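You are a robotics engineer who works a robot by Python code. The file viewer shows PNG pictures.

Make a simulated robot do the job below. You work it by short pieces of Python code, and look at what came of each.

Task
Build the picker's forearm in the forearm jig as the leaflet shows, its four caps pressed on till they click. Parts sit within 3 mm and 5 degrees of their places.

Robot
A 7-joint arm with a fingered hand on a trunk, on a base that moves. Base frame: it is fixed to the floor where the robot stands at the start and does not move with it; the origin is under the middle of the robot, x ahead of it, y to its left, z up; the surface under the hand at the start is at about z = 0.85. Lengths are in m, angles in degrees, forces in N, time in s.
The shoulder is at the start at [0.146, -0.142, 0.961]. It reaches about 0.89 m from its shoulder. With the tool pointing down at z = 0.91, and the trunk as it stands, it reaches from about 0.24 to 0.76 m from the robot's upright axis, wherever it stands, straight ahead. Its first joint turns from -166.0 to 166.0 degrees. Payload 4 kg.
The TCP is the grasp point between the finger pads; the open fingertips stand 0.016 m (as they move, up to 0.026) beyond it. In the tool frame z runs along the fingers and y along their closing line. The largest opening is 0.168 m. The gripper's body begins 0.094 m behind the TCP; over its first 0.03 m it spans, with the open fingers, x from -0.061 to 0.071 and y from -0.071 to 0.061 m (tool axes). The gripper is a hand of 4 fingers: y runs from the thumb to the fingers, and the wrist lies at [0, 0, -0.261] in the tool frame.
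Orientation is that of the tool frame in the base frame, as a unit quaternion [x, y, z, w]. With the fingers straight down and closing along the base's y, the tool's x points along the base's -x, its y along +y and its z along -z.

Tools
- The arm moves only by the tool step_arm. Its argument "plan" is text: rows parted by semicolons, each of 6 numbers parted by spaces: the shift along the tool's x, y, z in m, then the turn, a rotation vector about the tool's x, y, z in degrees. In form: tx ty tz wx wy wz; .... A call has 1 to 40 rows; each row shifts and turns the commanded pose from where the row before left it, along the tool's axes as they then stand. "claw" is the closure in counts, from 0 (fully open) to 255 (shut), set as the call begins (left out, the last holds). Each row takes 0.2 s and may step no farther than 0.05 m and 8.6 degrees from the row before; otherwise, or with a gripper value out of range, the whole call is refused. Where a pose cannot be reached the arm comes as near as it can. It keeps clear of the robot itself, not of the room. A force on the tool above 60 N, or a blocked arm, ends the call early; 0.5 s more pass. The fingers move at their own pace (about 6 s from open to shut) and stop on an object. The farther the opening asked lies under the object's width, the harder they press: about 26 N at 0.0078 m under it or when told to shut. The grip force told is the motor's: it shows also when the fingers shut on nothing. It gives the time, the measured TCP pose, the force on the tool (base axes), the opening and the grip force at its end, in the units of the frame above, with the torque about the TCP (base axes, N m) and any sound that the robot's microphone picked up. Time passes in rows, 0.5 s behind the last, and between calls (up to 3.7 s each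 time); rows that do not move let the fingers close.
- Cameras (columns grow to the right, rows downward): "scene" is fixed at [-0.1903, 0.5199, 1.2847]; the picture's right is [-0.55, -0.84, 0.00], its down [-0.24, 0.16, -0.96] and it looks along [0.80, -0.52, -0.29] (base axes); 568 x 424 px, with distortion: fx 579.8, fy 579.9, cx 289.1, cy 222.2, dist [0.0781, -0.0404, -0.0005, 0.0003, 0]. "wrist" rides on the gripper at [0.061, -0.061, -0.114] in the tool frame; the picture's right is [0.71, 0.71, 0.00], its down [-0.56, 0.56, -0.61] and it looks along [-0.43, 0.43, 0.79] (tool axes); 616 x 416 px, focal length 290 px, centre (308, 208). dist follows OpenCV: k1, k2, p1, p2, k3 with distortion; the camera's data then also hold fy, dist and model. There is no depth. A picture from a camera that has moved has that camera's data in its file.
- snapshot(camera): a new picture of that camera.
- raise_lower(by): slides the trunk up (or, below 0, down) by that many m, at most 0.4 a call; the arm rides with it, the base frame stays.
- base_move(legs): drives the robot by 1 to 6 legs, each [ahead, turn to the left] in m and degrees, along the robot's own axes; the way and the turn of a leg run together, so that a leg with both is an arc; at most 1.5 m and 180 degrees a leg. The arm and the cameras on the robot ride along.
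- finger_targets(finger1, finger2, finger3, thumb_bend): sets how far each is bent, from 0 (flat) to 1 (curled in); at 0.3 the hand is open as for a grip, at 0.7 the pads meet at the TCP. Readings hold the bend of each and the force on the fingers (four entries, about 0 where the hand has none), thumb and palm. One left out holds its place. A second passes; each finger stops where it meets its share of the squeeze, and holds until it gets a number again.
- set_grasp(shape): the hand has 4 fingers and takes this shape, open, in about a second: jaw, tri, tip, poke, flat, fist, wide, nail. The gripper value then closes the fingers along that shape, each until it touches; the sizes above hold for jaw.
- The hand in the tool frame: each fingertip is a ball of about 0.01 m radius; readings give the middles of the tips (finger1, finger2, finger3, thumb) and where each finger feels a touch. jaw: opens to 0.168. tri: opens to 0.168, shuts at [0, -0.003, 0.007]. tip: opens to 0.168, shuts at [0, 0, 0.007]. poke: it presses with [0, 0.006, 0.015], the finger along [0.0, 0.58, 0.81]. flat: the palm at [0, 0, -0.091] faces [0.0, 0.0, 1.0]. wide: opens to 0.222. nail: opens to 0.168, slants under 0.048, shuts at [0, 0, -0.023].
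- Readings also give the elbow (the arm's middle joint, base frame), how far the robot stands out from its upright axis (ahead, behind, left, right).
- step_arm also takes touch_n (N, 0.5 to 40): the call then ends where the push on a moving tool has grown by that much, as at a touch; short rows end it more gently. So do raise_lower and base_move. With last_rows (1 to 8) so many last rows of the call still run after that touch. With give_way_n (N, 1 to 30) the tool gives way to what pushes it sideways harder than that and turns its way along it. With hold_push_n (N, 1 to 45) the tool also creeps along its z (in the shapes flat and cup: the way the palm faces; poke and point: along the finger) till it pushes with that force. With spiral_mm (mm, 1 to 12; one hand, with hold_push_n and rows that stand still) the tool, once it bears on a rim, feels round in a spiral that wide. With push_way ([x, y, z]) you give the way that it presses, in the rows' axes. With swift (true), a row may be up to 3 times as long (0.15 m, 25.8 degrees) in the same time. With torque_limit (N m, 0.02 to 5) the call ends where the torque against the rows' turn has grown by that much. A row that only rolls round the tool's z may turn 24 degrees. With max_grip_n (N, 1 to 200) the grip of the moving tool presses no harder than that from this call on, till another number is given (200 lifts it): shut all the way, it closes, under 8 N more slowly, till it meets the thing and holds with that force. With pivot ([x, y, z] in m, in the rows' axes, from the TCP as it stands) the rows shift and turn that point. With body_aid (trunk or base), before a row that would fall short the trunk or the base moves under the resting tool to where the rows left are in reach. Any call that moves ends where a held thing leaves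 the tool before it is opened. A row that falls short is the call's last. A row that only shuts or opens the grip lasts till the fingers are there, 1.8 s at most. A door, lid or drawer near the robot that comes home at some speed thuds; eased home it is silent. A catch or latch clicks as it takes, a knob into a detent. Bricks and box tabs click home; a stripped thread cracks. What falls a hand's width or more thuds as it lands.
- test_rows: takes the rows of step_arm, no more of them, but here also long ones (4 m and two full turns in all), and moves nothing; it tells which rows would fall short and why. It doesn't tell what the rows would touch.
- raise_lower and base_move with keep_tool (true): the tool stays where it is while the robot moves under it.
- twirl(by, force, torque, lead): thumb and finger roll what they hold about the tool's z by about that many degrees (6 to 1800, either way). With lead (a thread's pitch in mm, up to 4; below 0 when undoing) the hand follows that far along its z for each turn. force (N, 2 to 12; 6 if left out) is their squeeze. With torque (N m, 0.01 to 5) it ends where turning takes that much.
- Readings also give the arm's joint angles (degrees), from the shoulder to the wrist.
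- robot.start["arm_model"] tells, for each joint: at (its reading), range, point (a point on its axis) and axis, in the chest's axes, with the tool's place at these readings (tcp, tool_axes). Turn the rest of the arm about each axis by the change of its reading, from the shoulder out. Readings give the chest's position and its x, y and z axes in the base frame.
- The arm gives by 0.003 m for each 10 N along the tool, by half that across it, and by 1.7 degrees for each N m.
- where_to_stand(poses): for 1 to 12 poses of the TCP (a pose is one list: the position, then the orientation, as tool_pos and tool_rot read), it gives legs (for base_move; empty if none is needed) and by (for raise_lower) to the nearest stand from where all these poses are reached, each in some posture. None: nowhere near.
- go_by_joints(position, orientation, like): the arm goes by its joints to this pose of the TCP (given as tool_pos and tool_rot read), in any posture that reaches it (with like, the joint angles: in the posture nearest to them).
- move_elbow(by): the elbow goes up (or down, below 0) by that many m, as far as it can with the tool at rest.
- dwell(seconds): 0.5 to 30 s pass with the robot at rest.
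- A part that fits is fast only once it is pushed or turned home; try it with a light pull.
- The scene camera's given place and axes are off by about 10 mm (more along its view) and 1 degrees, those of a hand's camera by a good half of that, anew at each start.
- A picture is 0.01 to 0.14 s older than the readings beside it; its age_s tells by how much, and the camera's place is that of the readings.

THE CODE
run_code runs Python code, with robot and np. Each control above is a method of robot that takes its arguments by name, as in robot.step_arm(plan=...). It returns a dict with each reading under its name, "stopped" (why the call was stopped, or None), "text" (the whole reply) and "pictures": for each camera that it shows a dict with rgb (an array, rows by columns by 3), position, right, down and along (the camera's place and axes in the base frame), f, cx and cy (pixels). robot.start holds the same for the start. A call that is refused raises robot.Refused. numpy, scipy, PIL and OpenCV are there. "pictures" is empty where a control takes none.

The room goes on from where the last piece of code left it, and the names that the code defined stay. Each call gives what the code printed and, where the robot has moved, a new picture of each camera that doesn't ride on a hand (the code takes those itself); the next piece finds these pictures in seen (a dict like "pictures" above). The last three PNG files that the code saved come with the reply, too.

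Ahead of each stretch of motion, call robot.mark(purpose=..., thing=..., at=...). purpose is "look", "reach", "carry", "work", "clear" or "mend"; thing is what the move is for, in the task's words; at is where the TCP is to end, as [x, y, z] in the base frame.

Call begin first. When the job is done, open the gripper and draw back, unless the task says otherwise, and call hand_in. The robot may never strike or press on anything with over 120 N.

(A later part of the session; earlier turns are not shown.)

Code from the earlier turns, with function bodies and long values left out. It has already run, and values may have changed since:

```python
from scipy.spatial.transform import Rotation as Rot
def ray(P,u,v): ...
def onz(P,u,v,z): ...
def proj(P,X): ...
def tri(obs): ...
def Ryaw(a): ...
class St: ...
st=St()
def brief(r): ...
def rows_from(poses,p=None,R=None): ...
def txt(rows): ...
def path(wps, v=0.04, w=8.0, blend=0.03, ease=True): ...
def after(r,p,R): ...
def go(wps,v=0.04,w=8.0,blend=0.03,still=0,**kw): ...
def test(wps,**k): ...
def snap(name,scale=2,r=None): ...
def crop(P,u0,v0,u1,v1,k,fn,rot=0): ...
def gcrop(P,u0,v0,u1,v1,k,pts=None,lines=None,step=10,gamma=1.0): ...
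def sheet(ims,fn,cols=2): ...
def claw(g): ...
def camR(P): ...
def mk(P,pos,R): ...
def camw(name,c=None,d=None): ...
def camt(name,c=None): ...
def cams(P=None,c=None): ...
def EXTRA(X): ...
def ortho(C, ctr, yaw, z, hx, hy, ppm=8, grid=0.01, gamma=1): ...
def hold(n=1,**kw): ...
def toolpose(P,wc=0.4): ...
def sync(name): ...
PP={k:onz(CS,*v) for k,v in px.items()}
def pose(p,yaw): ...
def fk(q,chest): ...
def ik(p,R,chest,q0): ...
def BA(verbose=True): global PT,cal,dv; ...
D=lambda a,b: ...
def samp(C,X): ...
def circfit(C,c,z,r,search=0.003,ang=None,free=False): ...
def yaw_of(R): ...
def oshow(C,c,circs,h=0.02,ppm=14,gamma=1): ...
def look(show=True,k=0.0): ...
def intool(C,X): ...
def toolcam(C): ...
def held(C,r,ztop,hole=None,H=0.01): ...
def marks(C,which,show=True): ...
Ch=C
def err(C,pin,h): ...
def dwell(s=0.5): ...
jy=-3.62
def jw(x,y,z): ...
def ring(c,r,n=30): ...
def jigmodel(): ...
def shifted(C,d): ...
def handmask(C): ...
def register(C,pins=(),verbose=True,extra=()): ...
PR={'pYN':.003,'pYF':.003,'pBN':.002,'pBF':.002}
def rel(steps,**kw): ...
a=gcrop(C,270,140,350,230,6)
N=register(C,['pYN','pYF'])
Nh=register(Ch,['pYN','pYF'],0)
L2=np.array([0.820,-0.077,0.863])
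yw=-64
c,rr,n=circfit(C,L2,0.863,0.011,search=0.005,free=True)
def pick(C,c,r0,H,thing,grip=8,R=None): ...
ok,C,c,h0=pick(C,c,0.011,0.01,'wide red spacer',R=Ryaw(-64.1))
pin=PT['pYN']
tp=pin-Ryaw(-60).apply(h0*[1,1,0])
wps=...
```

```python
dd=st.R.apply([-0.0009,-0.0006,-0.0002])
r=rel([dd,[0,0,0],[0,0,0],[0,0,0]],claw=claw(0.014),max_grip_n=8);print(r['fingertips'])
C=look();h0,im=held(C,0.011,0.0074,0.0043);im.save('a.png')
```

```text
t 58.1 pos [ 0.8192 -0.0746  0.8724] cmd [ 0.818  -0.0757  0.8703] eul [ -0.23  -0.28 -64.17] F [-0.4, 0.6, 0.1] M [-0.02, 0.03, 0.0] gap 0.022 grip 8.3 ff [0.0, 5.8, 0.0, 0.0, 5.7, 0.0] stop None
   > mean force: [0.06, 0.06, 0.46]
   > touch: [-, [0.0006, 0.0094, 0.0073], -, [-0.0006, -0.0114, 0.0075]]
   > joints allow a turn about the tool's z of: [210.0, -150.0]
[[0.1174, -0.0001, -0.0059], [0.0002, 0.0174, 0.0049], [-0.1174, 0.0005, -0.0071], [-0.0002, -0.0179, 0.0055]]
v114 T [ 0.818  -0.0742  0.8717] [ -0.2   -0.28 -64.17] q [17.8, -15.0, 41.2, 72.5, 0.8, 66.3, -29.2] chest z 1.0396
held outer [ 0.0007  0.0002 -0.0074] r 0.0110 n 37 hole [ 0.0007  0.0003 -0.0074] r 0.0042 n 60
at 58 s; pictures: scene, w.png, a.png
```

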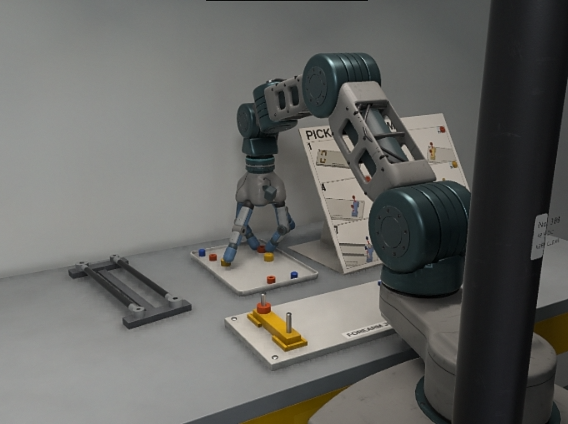

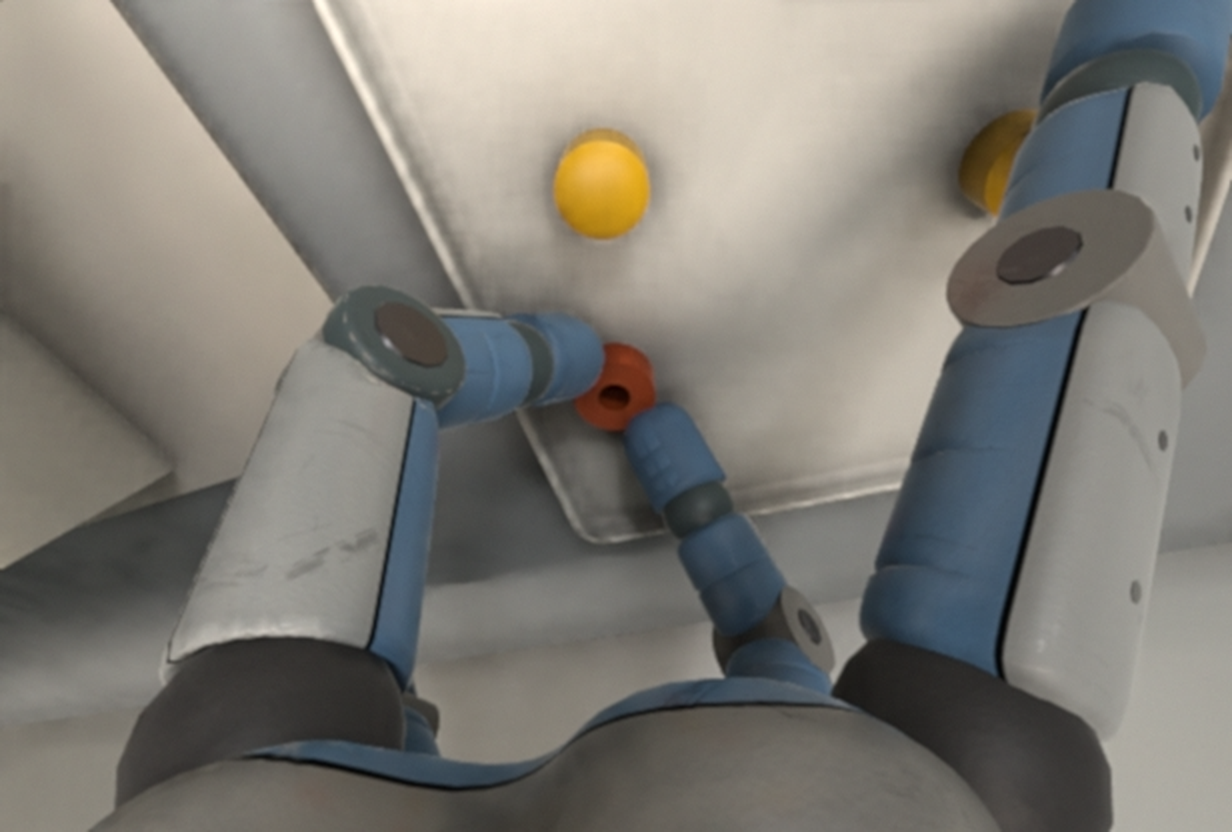

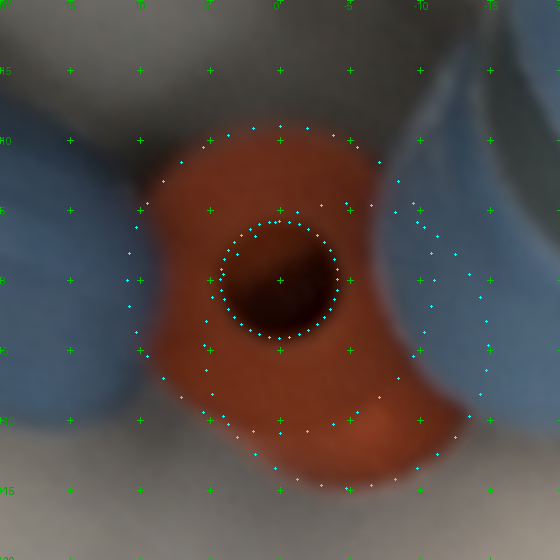

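```python
st.p=np.array([0.8183,-0.0747,0.8708]);st.R=C['T'][1]
tp=pin-Ryaw(-60).apply(h0*[1,1,0]);tp[2]=0.932
wps=[([st.p[0],st.p[1],0.91],st.R),([0.795,0.0,0.935],st.R),([tp[0]+0.06,tp[1]-0.01,0.955],Ryaw(-60)),([tp[0],tp[1],0.95],Ryaw(-60)),(tp,Ryaw(-60))]
robot.mark(purpose='carry',thing='wide red spacer',at=tp.tolist())
r=go(wps,v=0.03,still=1)
C=look();N=register(C,['pYF']);h,im=held(C,0.011,0.0074,0.0043);e=err(N,pin,h+[0,0,0.01])
sheet([im,oshow(N,pin-[0,0,0.015],[(pin,0.003),(pin-[0,0,0.03],0.004)]),oshow(N,PT['pYF'],[(PT['pYF'],0.003),(PT['pYF']-[0,0,0.0205],0.011)])],'a.png',3)
```

```text
t 62.0 pos [0.4465 0.1004 0.9318] cmd [0.4472 0.1011 0.932 ] eul [  0.3    0.17 -60.16] F [0.2, 0.4, -0.7] M [-0.04, 0.02, 0.0] gap 0.0209 grip 8.1 ff [0.0, 5.6, 0.1, 0.0, 5.3, 0.0] stop None
   > touch: [-, [0.0009, 0.0094, 0.0075], -, [-0.0009, -0.0113, 0.0083]]
   > joints allow a turn about the tool's z of: [150.0, -190.0]
v115 T [0.446  0.1002 0.9315] [  0.31   0.24 -60.13] q [13.9, -67.0, -30.7, 146.4, -0.3, 64.0, 23.8] chest z 1.0396
reg [ 1.88 -0.37  0.48] [ 0.03 -0.    0.09] T [0.4479 0.0998 0.932 ] sd [0.14 0.13 0.25] [('ex1', 29, 0.16), ('ey1', 38, 0.09), ('s11', 18, -0.23), ('s1-1', 15, -0.24), ('ex-1', 43, -0.23), ('ey-1', 12, 0.18), ('s-11', 27, 0.38)] [('pYF', 43, [0.11, 0.28])]
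held outer [ 0.0003  0.0001 -0.0074] r 0.0109 n 41 hole [ 0.0005  0.     -0.0074] r 0.0042 n 54
err [-0.0003  0.001  -0.0072]
at 62 s; pictures: scene, w.png, a.png
```

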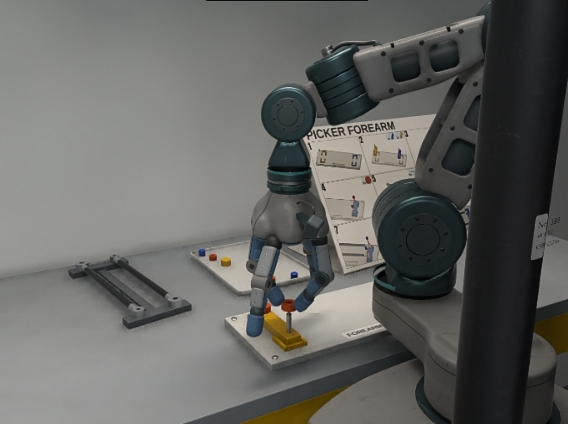

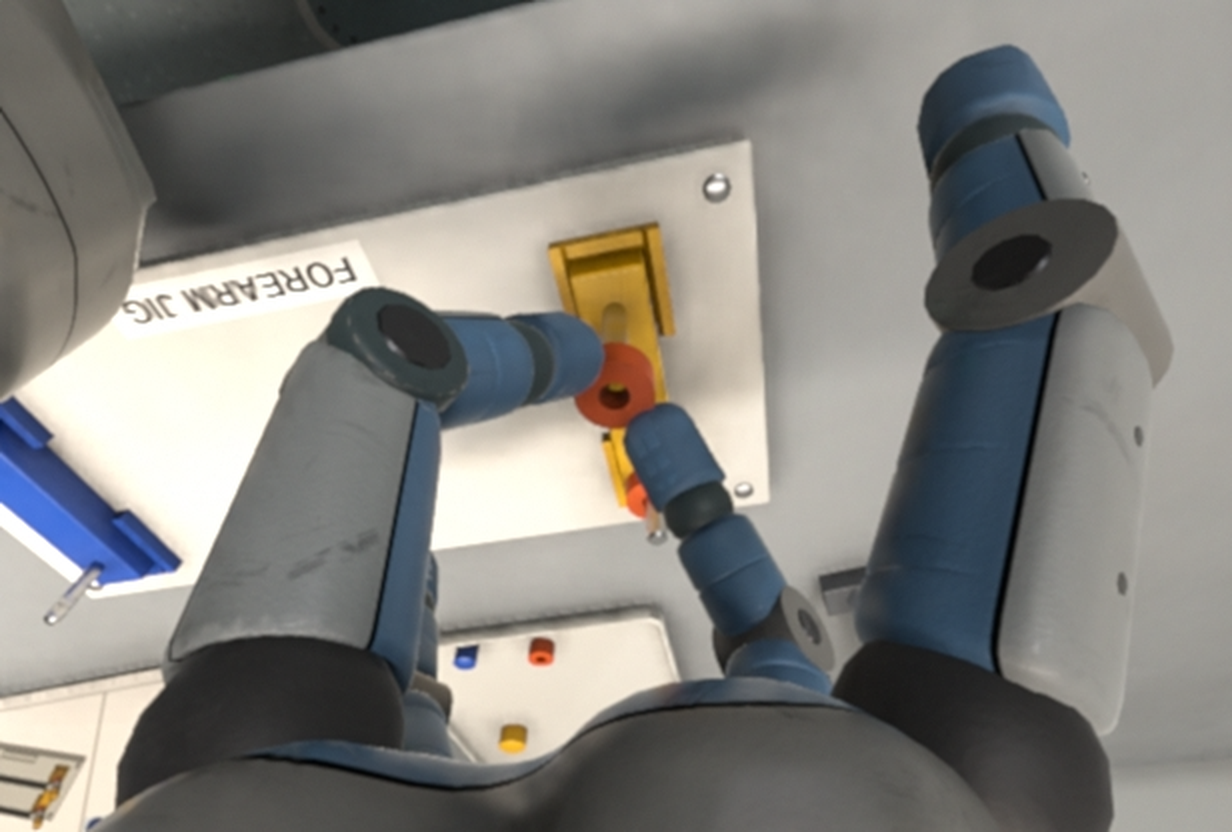

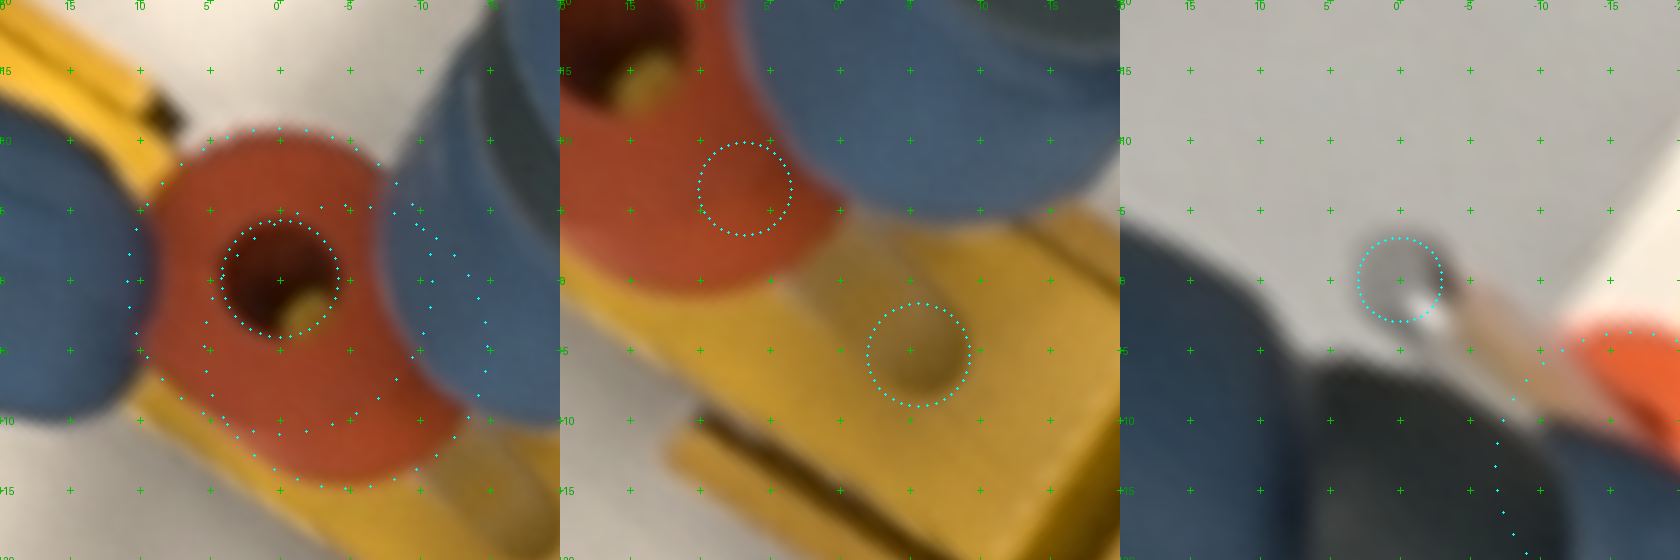

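```python
st.p=N['T'][0].copy();st.R=N['T'][1]
def thread(N,pin,h,H,r0,hole,pins,thing,ztop,tol=0.0007):
    e=err(N,pin,h+[0,0,H])
    robot.mark(purpose='carry',thing=thing,at=[pin[0],pin[1],0.8945])
    r=rel([[e[0]*0.7,e[1]*0.7,(e[2]+0.0022)*0.6],[0,0,(e[2]+0.0022)*0.4]])
    for i in range(3):
        C=look();N=register(C,pins);e=err(N,pin,h+[0,0,H])
        if np.hypot(*e[:2])<tol: break
        if i==2: return None,N
        r=rel([[e[0]*0.7,e[1]*0.7,0]])
    r=rel([[e[0]*0.5,e[1]*0.5,-0.001],[0,0,-0.0015],[0,0,-0.0015],[0,0,-0.002],[0,0,-0.0025]],touch_n=4)
    C=look();N=register(C,pins);h2,im=held(C,r0,ztop,hole,H);e=err(N,pin,h2+[0,0,H]);im.save('a.png');return r,N
r,N=thread(N,pin,h,0.01,0.011,0.0043,['pYF'],'wide red spacer',0.0076)
```

```text
err [-0.0003  0.001  -0.0072]
t 62.8 pos [0.4475 0.1004 0.9282] cmd [0.4477 0.1005 0.927 ] eul [  0.34   0.33 -60.  ] F [0.1, 0.5, 0.2] M [0.03, 0.03, 0.0] gap 0.0209 grip 7.7 ff [0.1, 5.5, 0.0, 0.0, 5.4, 0.0] stop None
   > touch: [-, [0.0007, 0.0106, 0.0075], -, [-0.001, -0.0105, 0.0087]]
   > joints allow a turn about the tool's z of: [140.0, -190.0]
v116 T [0.4479 0.1011 0.9282] [  0.25   0.35 -60.04] q [16.3, -70.0, -28.7, 145.9, -0.5, 62.4, 24.5] chest z 1.0394
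reg [ 0.32 -1.32  0.21] [ 0.   -0.01  0.04] T [0.4482 0.0998 0.9284] sd [0.14 0.13 0.26] [('ex1', 29, 0.12), ('ey1', 38, 0.03), ('s1-1', 10, -0.15), ('ex-1', 44, -0.2), ('ey-1', 10, 0.07), ('s-11', 27, 0.3)] [('pYF', 44, [0.25, 0.07])]
err [-0.0006  0.001  -0.0036]
t 63.3 pos [0.4446 0.1007 0.9273] cmd [0.4472 0.1012 0.927 ] eul [  0.34   0.33 -60.  ] F [0.1, 0.4, 0.1] M [0.02, 0.03, 0.0] gap 0.0209 grip 8.0 ff [0.1, 5.4, 0.1, 0.0, 5.4, 0.0] stop None
   > touch: [-, [0.0003, 0.01, 0.0078], -, [-0.001, -0.0116, 0.0089]]
   > joints allow a turn about the tool's z of: [140.0, -190.0]
v117 T [0.4456 0.1009 0.9281] [  0.29   0.34 -60.03] q [16.0, -70.2, -28.9, 146.0, -0.5, 62.5, 25.0] chest z 1.0394
reg [ 0.98 -0.14  0.21] [ 0.04 -0.01  0.03] T [0.4466 0.1007 0.9283] sd [0.14 0.13 0.27] [('ex1', 29, 0.08), ('ey1', 38, 0.07), ('s1-1', 13, -0.15), ('ex-1', 45, -0.18), ('ey-1', 10, 0.05), ('s-11', 27, 0.32)] [('pYF', 46, [0.35, 0.16])]
err [ 0.001   0.0001 -0.0035]
t 63.9 pos [0.4462 0.1026 0.9296] cmd [0.4479 0.1012 0.927 ] eul [  0.24   0.27 -60.  ] F [-0.1, 0.2, -0.5] M [0.0, 0.04, 0.0] gap 0.0208 grip 7.9 ff [0.1, 6.0, 0.0, 0.0, 5.7, 0.0] stop None
   > touch: [-, [0.0016, 0.0101, 0.0068], -, [-0.001, -0.0107, 0.0071]]
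   > joints allow a turn about the tool's z of: [140.0, -190.0]
v118 T [0.4461 0.1018 0.9287] [  0.28   0.25 -60.04] q [19.0, -73.8, -26.4, 144.3, -0.5, 61.7, 25.6] chest z 1.04
reg [ 1.81 -0.44  0.37] [ 0.06 -0.    0.03] T [0.4479 0.1013 0.9291] sd [0.15 0.13 0.3 ] [('ex1', 28, 0.08), ('ey1', 38, 0.12), ('s1-1', 11, -0.25), ('ex-1', 47, -0.24), ('ey-1', 11, 0.1), ('s-11', 27, 0.33)] [('pYF', 50, [0.22, 0.33])]
err [-0.0003 -0.0005 -0.0043]
t 65.4 pos [0.4462 0.1019 0.9192] cmd [0.4477 0.101  0.9185] eul [  0.08   0.31 -60.16] F [0.1, -0.1, -0.5] M [-0.01, -0.01, -0.01] gap 0.0208 grip 7.7 ff [0.0, 5.5, 0.0, 0.1, 5.6, 0.0] stop None
   > touch: [-, [0.0011, 0.0108, 0.009], -, [-0.0012, -0.0103, 0.0065]]
   > joints allow a turn about the tool's z of: [140.0, -190.0]
v119 T [0.4464 0.1004 0.9191] [  0.13   0.29 -60.15] q [26.5, -82.8, -20.2, 141.7, -0.3, 58.2, 26.9] chest z 1.0399
reg [ 0.68 -0.39  0.77] [ 0.01 -0.01  0.13] T [0.4471 0.1    0.9199] sd [0.14 0.12 0.27] [('ex1', 27, 0.14), ('ey1', 38, 0.05), ('s1-1', 11, 0.02), ('ex-1', 49, -0.22), ('ey-1', 8, 0.16), ('s-11', 28, 0.33)] [('pYF', 53, [0.25, 0.24])]
held outer [ 0.0003  0.0004 -0.0076] r 0.0109 n 32 hole [ 0.0005  0.0008 -0.0076] r 0.0041 n 53
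err [0.     0.0005 0.0051]
at 65 s; pictures: scene, w.png, a.png
```

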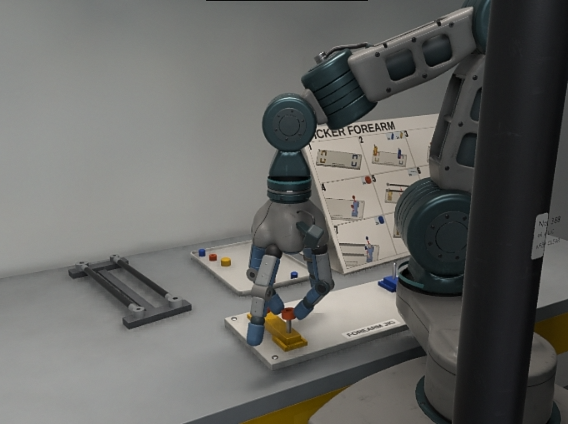

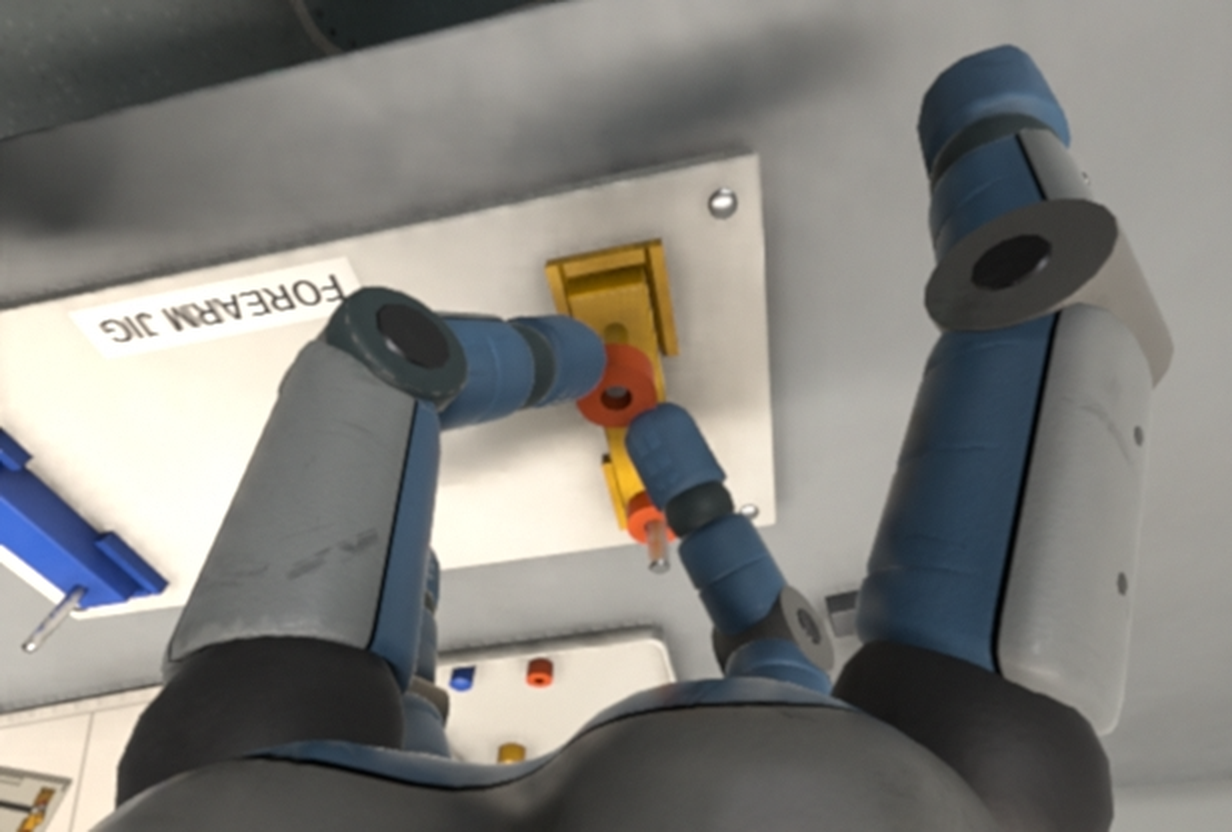

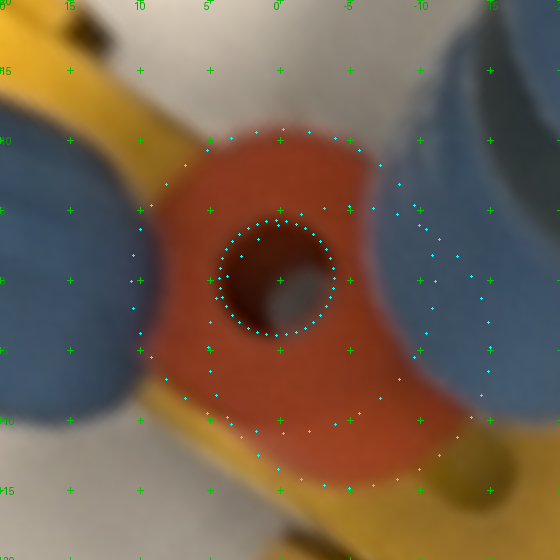

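```python
def seat(N,pin,h,pins,thing,gap,zend=0.8945):
    e=pin-(N['T'][0]+N['T'][1].apply(h));st.p=N['T'][0].copy()
    r=go([(np.r_[st.p[:2]+0.5*e[:2],zend],st.R)],v=0.006,touch_n=6)
    C=look(0);N=register(C,pins);ok=N['T'][0][2]<zend+0.003
    if ok:
        robot.mark(purpose='clear',thing=thing,at=[pin[0],pin[1],0.95])
        r=hold(1,claw=claw(gap));C=look(0);N=register(C,pins);st.p=N['T'][0].copy();st.R=N['T'][1]
    gcrop(C,200,90,420,300,4).save('b.png');return ok,N
ok,N=seat(N,pin,h,['pYF'],'wide red spacer',0.030);NY=N
S1=PT['rs1'].copy();S1[2]=0.863
if ok:
    robot.mark(purpose='reach',thing='narrow red spacer',at=[S1[0],S1[1],0.887])
    r=go([([st.p[0],st.p[1],0.955],st.R),([S1[0]-0.03,S1[1]+0.015,0.945],Ryaw(-14)),([S1[0],S1[1],0.91],Ryaw(-10)),([S1[0],S1[1],0.887],Ryaw(-10))],v=0.03,claw=claw(0.026))
    C=look(k=0.5);c,rr,n=circfit(C,S1,0.863,0.008,search=0.005,free=True);print(c,rr,n,intool(C,c))
    oshow(C,c,[(c,rr),(c-[0,0,0.01],rr),(c,0.0033)],h=0.04,ppm=8).save('a.png')
```

```text
t 66.9 pos [0.4458 0.1018 0.895 ] cmd [0.4473 0.1005 0.8945] eul [  0.24   0.27 -60.16] F [0.8, 0.7, 3.5] M [0.04, -0.03, 0.0] gap 0.0207 grip 8.5 ff [0.1, 8.3, 0.1, 0.1, 6.4, 0.0] stop None
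   > touch: [-, [0.0005, 0.0129, 0.0089], -, [-0.0013, -0.0103, 0.0062]]
   > joints allow a turn about the tool's z of: [140.0, -190.0]
v120 T [0.4462 0.1009 0.8952] [  0.38   0.35 -60.1 ] q [25.8, -82.1, -17.6, 145.2, -0.3, 52.0, 26.9] chest z 1.0399
reg [ 0.19 -0.24  1.04] [ 0.04  0.06 -0.08] T [0.4464 0.1007 0.8963] sd [0.16 0.12 0.33] [('ex1', 28, -0.12), ('ey1', 32, 0.24), ('s1-1', 15, -0.37), ('ex-1', 38, -0.84), ('s-11', 27, 0.3)] [('pYF', 37, [2.38, 0.99])]
t 68.1 pos [0.4455 0.1014 0.8946] cmd [0.4473 0.1005 0.8945] eul [  0.24   0.27 -60.16] F [-1.5, -0.1, 1.9] M [0.01, -0.07, 0.02] gap 0.0299 grip 0.1 ff [0.0, 1.7, 0.0, 0.0, 0.0, 0.0] stop None
   > mean force: [-0.2, -0.18, 2.3]
   > touch: [-, [-0.0038, 0.0225, 0.0168], -, -]
   > joints allow a turn about the tool's z of: [140.0, -190.0]
v121 T [0.4459 0.1005 0.8948] [  0.37   0.34 -60.1 ] q [25.9, -82.2, -17.6, 145.2, -0.3, 52.0, 26.9] chest z 1.0399
reg [ 0.41 -0.12  0.67] [ 0.04  0.04 -0.02] T [0.4463 0.1004 0.8955] sd [0.15 0.12 0.31] [('ex1', 28, -0.11), ('ey1', 32, 0.2), ('s1-1', 8, -0.49), ('ex-1', 38, -0.61), ('s-11', 30, 0.33)] [('pYF', 29, [2.24, 0.83])]
t 71.0 pos [ 0.6696 -0.0034  0.8851] cmd [ 0.6659 -0.0036  0.887 ] eul [-0.35  0.08 -9.76] F [-0.5, 0.6, -0.6] M [-0.01, 0.01, 0.02] gap 0.027 grip 0.0 ff [0.1, 0.0, 0.0, 0.0, 0.0, 0.0] stop None
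   > joints allow a turn about the tool's z of: [250.0, -110.0]
v122 T [ 0.6687 -0.004   0.8848] [-0.29  0.13 -9.74] q [40.9, -57.2, 18.8, 105.6, 0.3, 55.9, -64.0] chest z 1.0397
[ 0.6657 -0.003   0.863 ] 0.008070481988631811 53 [0.003  0.0006 0.0218]
at 71 s; pictures: scene, b.png, w.png, a.png
```

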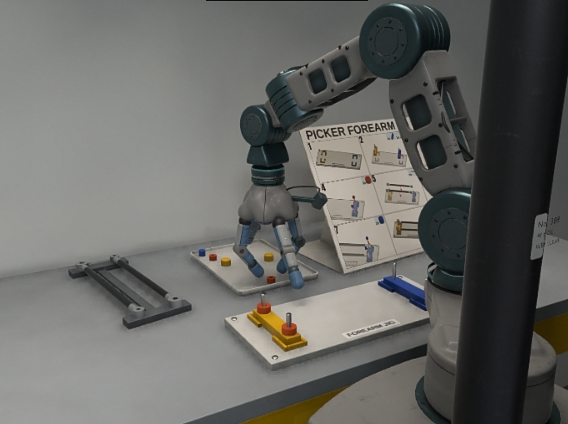

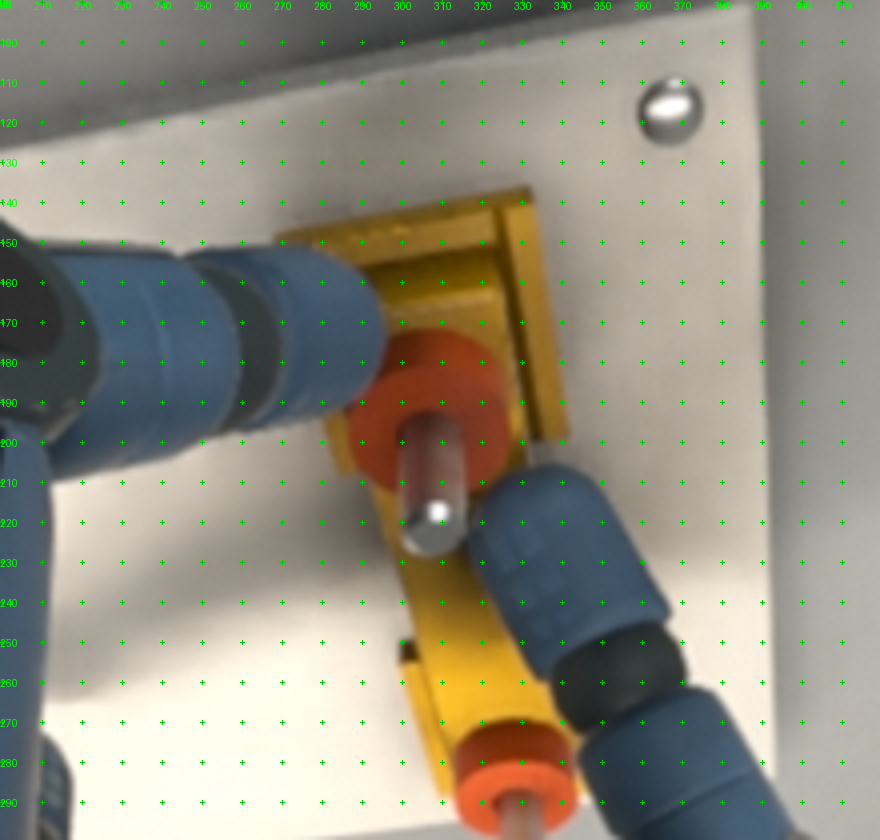

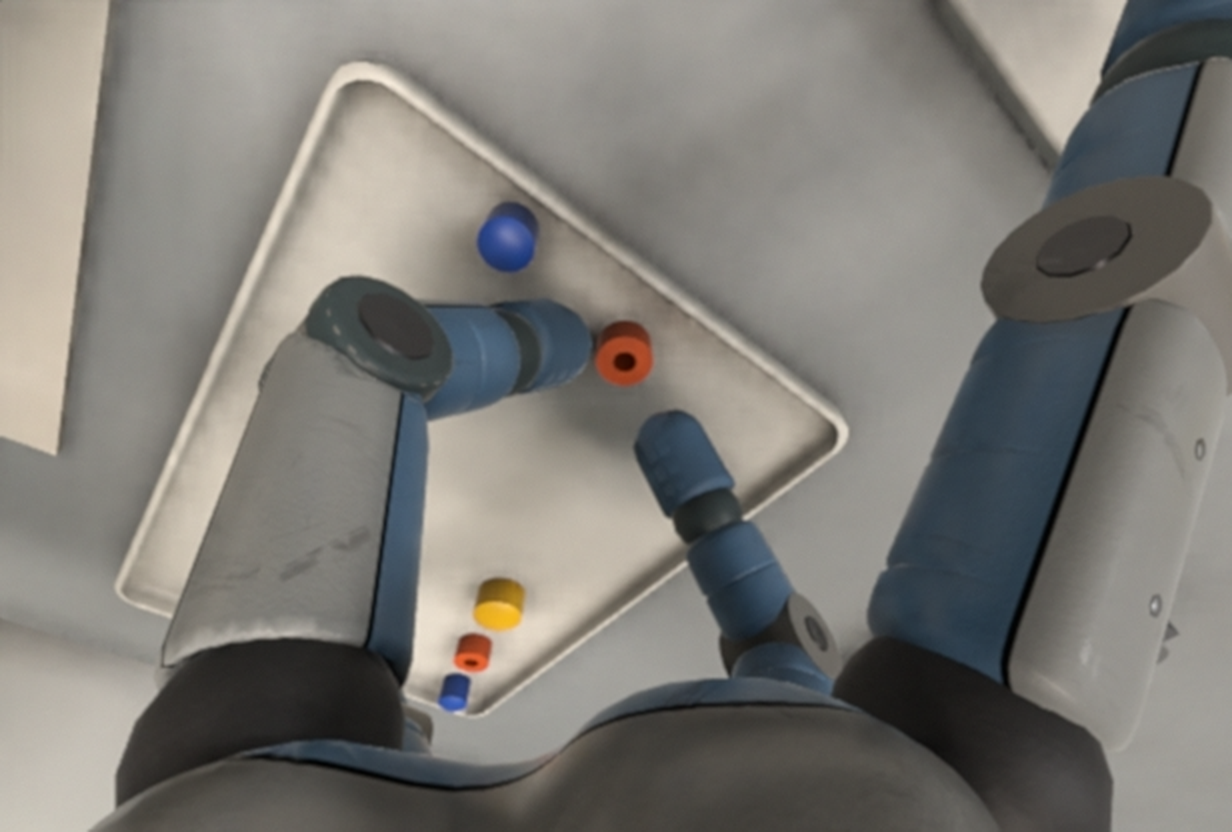

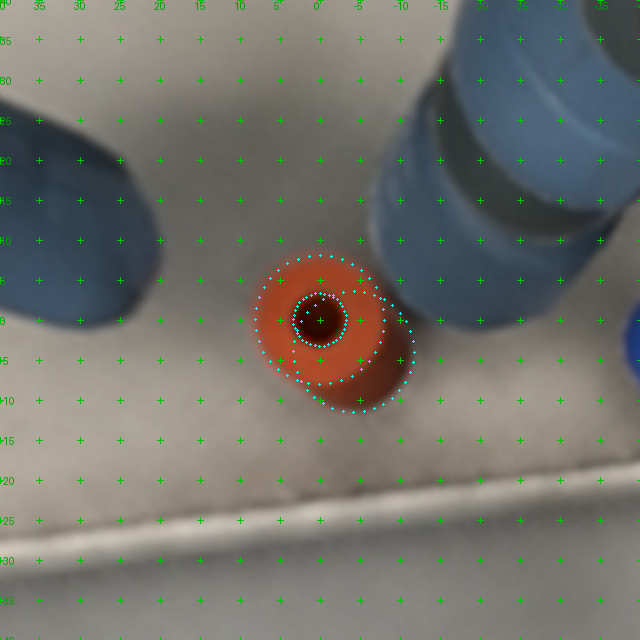

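```python
def pick(C,c,r0,H,thing,grip=8,R=None,hole=None):
    d=c-C['T'][0];n=np.hypot(*d[:2]);k=max(0.55,(n-0.0012)/n);g=st.p+[k*d[0],k*d[1],d[2]+0.0174-H]
    robot.mark(purpose='reach',thing=thing,at=g.tolist())
    R=st.R if R is None else R
    r=go([(g+[0,0,0.008],R),(g,R)],v=0.007,blend=0.004,touch_n=3)
    if r['stopped']: st.p[:2]=g[:2]
    C=look(0);c,rr,n=circfit(C,c,c[2],r0,free=True);t=intool(C,c);print(c,rr,n,t)
    h,a=held(C,r0,0.0174-H,hole,H=H);t=(t+2*h)/3
    ok=abs(t[0])<0.0025 and abs(t[1])<0.0025 and abs(C['T'][0][2]-0.8705)<0.0025
    if ok:
        if abs(t[0])>0.0008: r=rel([st.R.apply([0.6*t[0],0.5*t[1],0])]+[[0,0,0]]*3,claw=claw(max(2*r0-0.008,0)),max_grip_n=grip)
        else: r=hold(1,claw=claw(max(2*r0-0.008,0)),max_grip_n=grip)
        print(r['fingertips'])
    C=look();h,im=held(C,r0,0.0174-H,hole,H=H);sheet([a,im],'a.png');return ok,C,c,h
ok,C,c,h0=pick(C,c,0.008,0.01,'narrow red spacer',hole=0.0032)
C5=camw('v101');ortho(C5,[0.82,0.02],0,0.863,0.09,0.07,6).save('b.png')
```

```text
t 72.0 pos [ 0.666  -0.0013  0.8717] cmd [ 0.6655 -0.0032  0.8715] eul [-0.34 -0.03 -9.76] F [0.1, 0.2, -0.2] M [0.0, 0.0, -0.01] gap 0.027 grip 0.0 ff [0.0, 0.8, 0.0, 0.1, 0.0, 0.1] stop None
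   > touch: [-, [-0.0015, 0.022, 0.0162], -, -]
   > joints allow a turn about the tool's z of: [250.0, -110.0]
v123 T [ 0.6654 -0.0018  0.872 ] [-0.31  0.03 -9.76] q [41.1, -57.8, 19.7, 107.2, 0.4, 53.4, -63.5] chest z 1.0397
[ 0.6662 -0.0023  0.863 ] 0.008255412346156921 49 [-0.0009 -0.0004  0.009 ]
held outer [ 0.0001 -0.0011 -0.0074] r 0.0082 n 47 hole [ 0.0001 -0.0012 -0.0074] r 0.0031 n 60
t 73.5 pos [ 0.6648 -0.0012  0.8711] cmd [ 0.6655 -0.0032  0.8715] eul [-0.34 -0.03 -9.87] F [-0.6, -0.1, 0.5] M [0.02, -0.04, 0.02] gap 0.0156 grip 8.1 ff [0.0, 6.4, 0.0, 0.0, 5.7, 0.1] stop None
   > mean force: [0.0, 0.52, 1.38]
   > touch: [-, [0.0016, 0.0095, 0.0081], -, [-0.0007, -0.0073, 0.0066]]
   > joints allow a turn about the tool's z of: [250.0, -110.0]
[[0.1129, -0.0003, -0.0028], [-0.0005, 0.0162, 0.0052], [-0.1112, 0.0001, -0.0034], [0.0, -0.0137, 0.0051]]
v124 T [ 0.6644 -0.0014  0.8704] [-0.29  0.03 -9.78] q [41.1, -57.8, 19.7, 107.3, 0.4, 53.2, -63.5] chest z 1.0397
held outer [ 0.0004  0.0008 -0.0074] r 0.0081 n 33 hole [ 0.0005  0.0007 -0.0074] r 0.0031 n 54
at 73 s; pictures: scene, w.png, a.png, b.png
```

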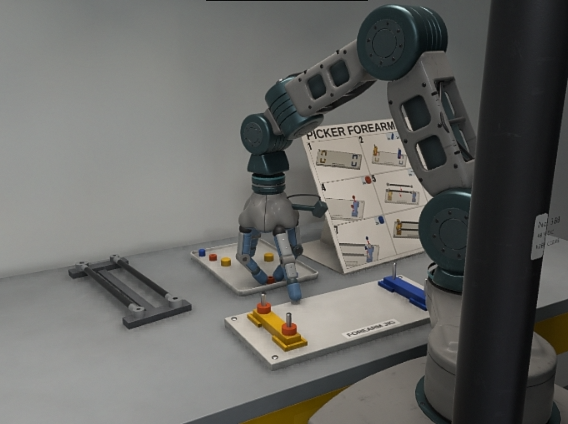

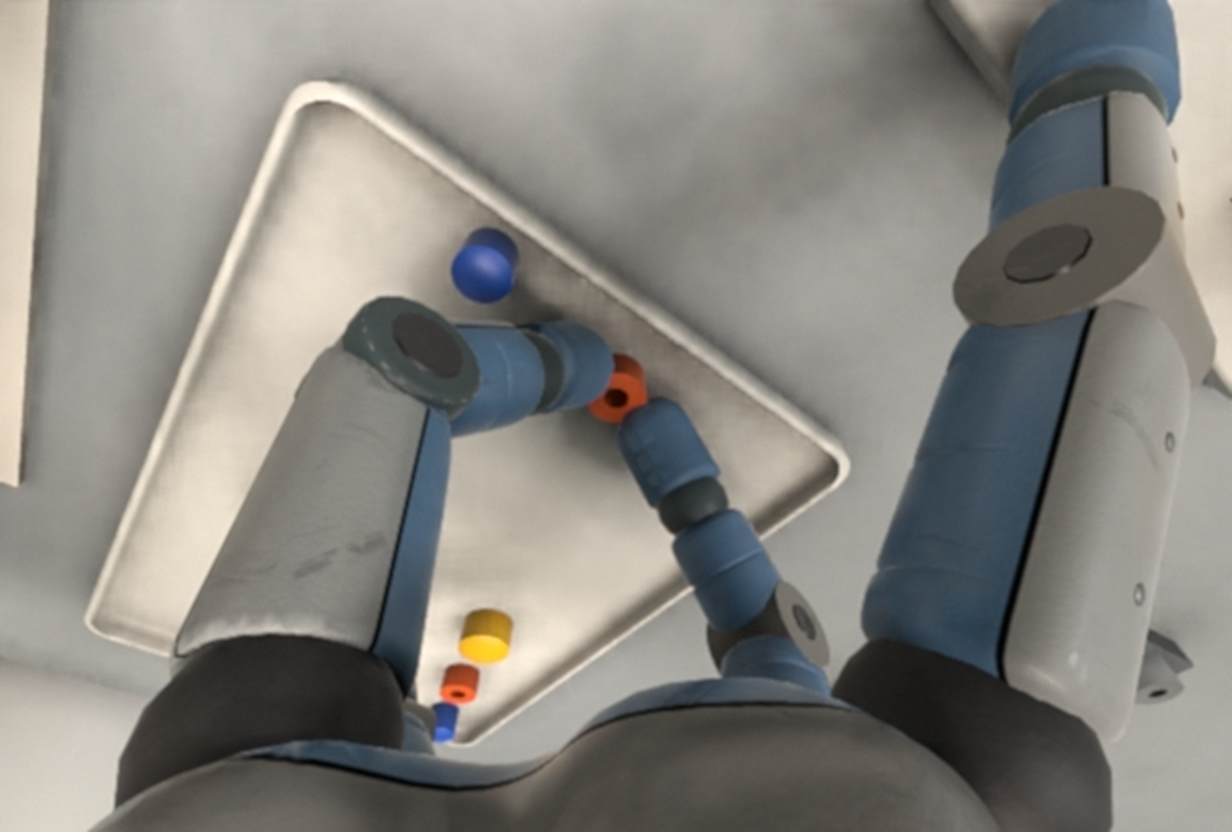

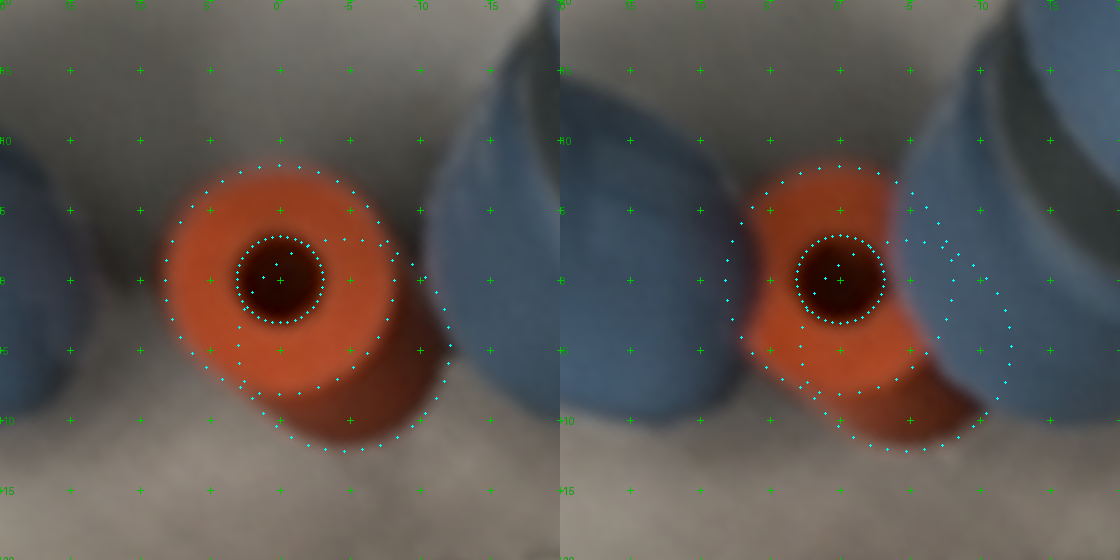

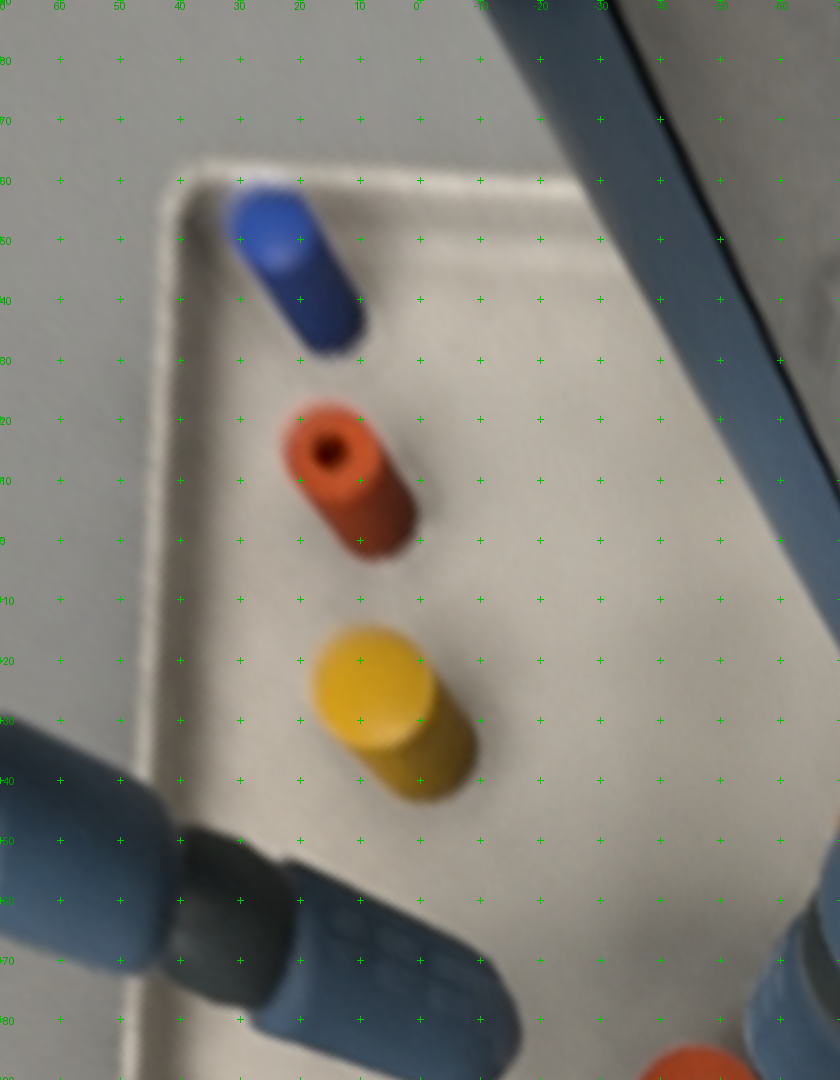

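```python
st.p=np.array([0.6652,-0.0022,0.8712])
pin=PT['pBF'];tp=pin-Ryaw(-60).apply(h0*[1,1,0]);tp[2]=0.931
wps=[([st.p[0],st.p[1],0.92],st.R),([0.55,-0.04,0.955],Ryaw(-35)),([tp[0],tp[1],0.952],Ryaw(-60)),(tp,Ryaw(-60))]
test(wps+[(tp-[0,0,0.04],Ryaw(-60))])
robot.mark(purpose='carry',thing='narrow red spacer',at=tp.tolist())
r=go(wps,v=0.03,still=1)
C=look();N=register(C,['pBN']);h,im=held(C,0.008,0.0074,0.0032);e=err(N,pin,h+[0,0,0.01])
sheet([im,oshow(N,pin-[0,0,0.015],[(pin,0.002),(pin-[0,0,0.03],0.003)]),oshow(N,PT['pBN'],[(PT['pBN'],0.002),(PT['pBN']-[0,0,0.03],0.003)])],'a.png',3)
```

```text
10 every row is in reach
fingertips at the last pose, as now bent (base frame): [[0.453, -0.065, 0.894], [0.522, -0.155, 0.886], [0.565, -0.259, 0.895], [0.497, -0.169, 0.886]]
t 76.0 pos [ 0.5093 -0.1625  0.9299] cmd [ 0.5095 -0.1631  0.931 ] eul [  0.     0.   -59.75] F [0.8, -0.1, -0.2] M [-0.03, 0.01, -0.01] gap 0.0156 grip 8.0 ff [0.0, 5.5, 0.0, 0.0, 5.7, 0.0] stop None
   > touch: [-, [0.0001, 0.0082, 0.0074], -, [-0.0013, -0.0071, 0.0064]]
   > joints allow a turn about the tool's z of: [240.0, -140.0]
v125 T [ 0.5082 -0.1632  0.9306] [  0.    -0.06 -59.81] q [63.2, -59.4, -11.3, 131.7, 0.0, 59.6, -33.8] chest z 1.0398
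reg [ 0.17 -0.17  0.49] [-0.05  0.03 -0.  ] T [ 0.5084 -0.1634  0.9311] sd [0.13 0.23 0.38] [('ex1', 20, -0.21), ('ey-1', 22, 0.25)] [('pBN', 60, [0.97, 0.02])]
held outer [ 0.0003  0.0006 -0.0074] r 0.0078 n 39 hole [ 0.0004  0.0008 -0.0074] r 0.0032 n 57
err [ 0.0012  0.0003 -0.0068]
at 76 s; pictures: scene, w.png, a.png
```

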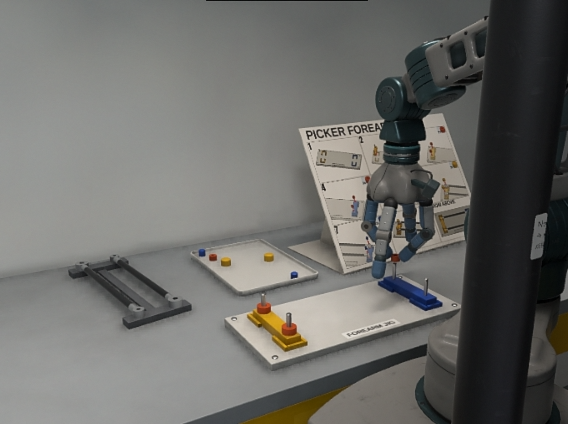

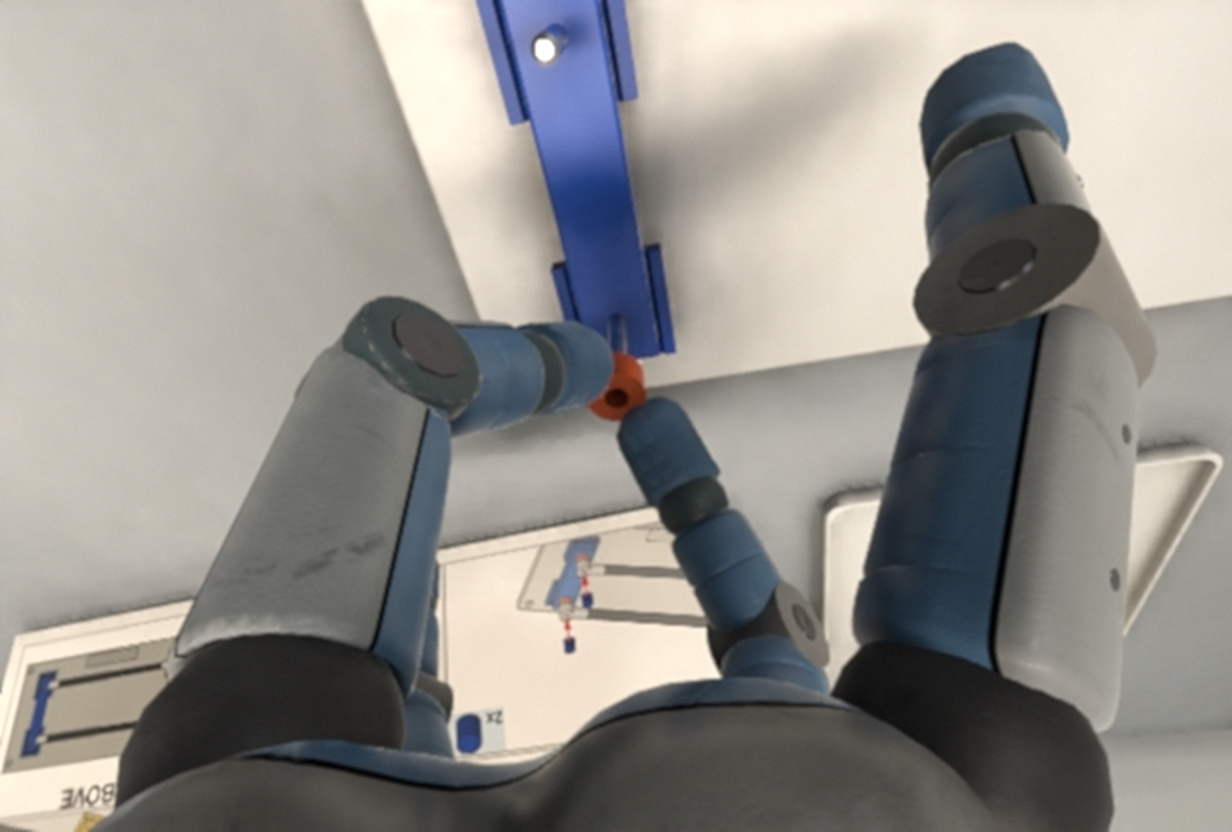

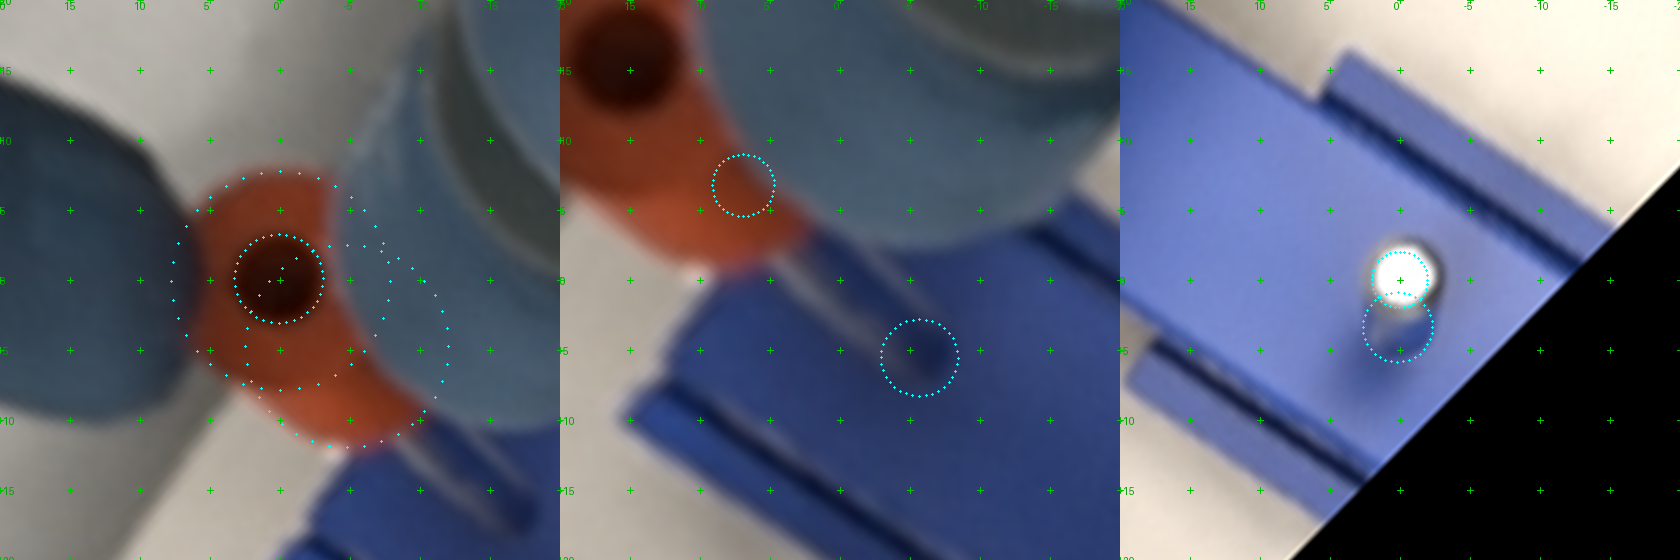

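```python
PT['pBF'][:2]=[0.5103,-0.1637];PT['pBN'][:2]=[0.4303,-0.1585];pin=PT['pBF'];PR['pBN']=PR['pBF']=0.0021
N=register(C,['pBN']);st.p=N['T'][0].copy();st.R=st.R*Rot.from_rotvec(0.6*(st.R.inv()*N['T'][1]).as_rotvec())
r,N=thread(N,pin,h,0.01,0.008,0.0032,['pBN'],'narrow red spacer',0.0074)
```

```text
reg [ 0.13 -0.42  0.31] [-0.02  0.01  0.  ] T [ 0.5084 -0.1637  0.9309] sd [0.13 0.18 0.36] [('ex1', 20, -0.1), ('ey-1', 22, 0.08)] [('pBN', 60, [0.17, 0.01])]
err [ 0.0012 -0.0001 -0.0066]
t 76.9 pos [ 0.5106 -0.163   0.9271] cmd [ 0.5092 -0.1637  0.9266] eul [ -0.04  -0.16 -59.75] F [0.3, -0.1, 0.0] M [0.0, 0.01, 0.02] gap 0.0156 grip 7.5 ff [0.0, 5.5, 0.0, 0.1, 5.6, 0.1] stop None
   > touch: [-, [0.0011, 0.0079, 0.0064], -, [-0.0014, -0.0073, 0.0074]]
   > joints allow a turn about the tool's z of: [240.0, -140.0]
v126 T [ 0.5098 -0.1631  0.9264] [ -0.    -0.17 -59.73] q [63.0, -59.4, -10.9, 132.1, 0.2, 58.7, -33.8] chest z 1.0398
reg [-0.58 -0.38  1.36] [-0. -0.  0.] T [ 0.5092 -0.1635  0.9277] sd [0.13 0.18 0.36] [('ex1', 20, 0.05), ('ey-1', 21, -0.0)] [('pBN', 60, [0.01, -0.08])]
err [ 0.0003 -0.0002 -0.0034]
t 78.2 pos [ 0.5092 -0.1622  0.9177] cmd [ 0.5093 -0.1638  0.9181] eul [ -0.04  -0.16 -59.75] F [-0.7, -0.5, 0.5] M [-0.03, -0.02, 0.01] gap 0.0156 grip 8.3 ff [0.0, 5.5, 0.0, 0.0, 5.5, 0.1] stop None
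   > touch: [-, [0.0003, 0.0083, 0.007], -, [-0.0006, -0.0072, 0.0062]]
   > joints allow a turn about the tool's z of: [240.0, -140.0]
v127 T [ 0.5095 -0.1619  0.9174] [  0.03  -0.16 -59.72] q [62.9, -59.3, -10.0, 133.1, 0.2, 56.8, -33.8] chest z 1.0398
reg [ 0.08 -1.1   1.77] [-0.02  0.01  0.01] T [ 0.5095 -0.163   0.9192] sd [0.12 0.18 0.35] [('ex1', 16, 0.06), ('ey-1', 20, 0.09)] [('pBN', 60, [0.13, -0.03])]
held outer [ 0.0002  0.0005 -0.0074] r 0.0079 n 36 hole [ 0.0004  0.0006 -0.0074] r 0.0033 n 52
err [ 0.0001 -0.0007  0.0052]
at 78 s; pictures: scene, w.png, a.png
```

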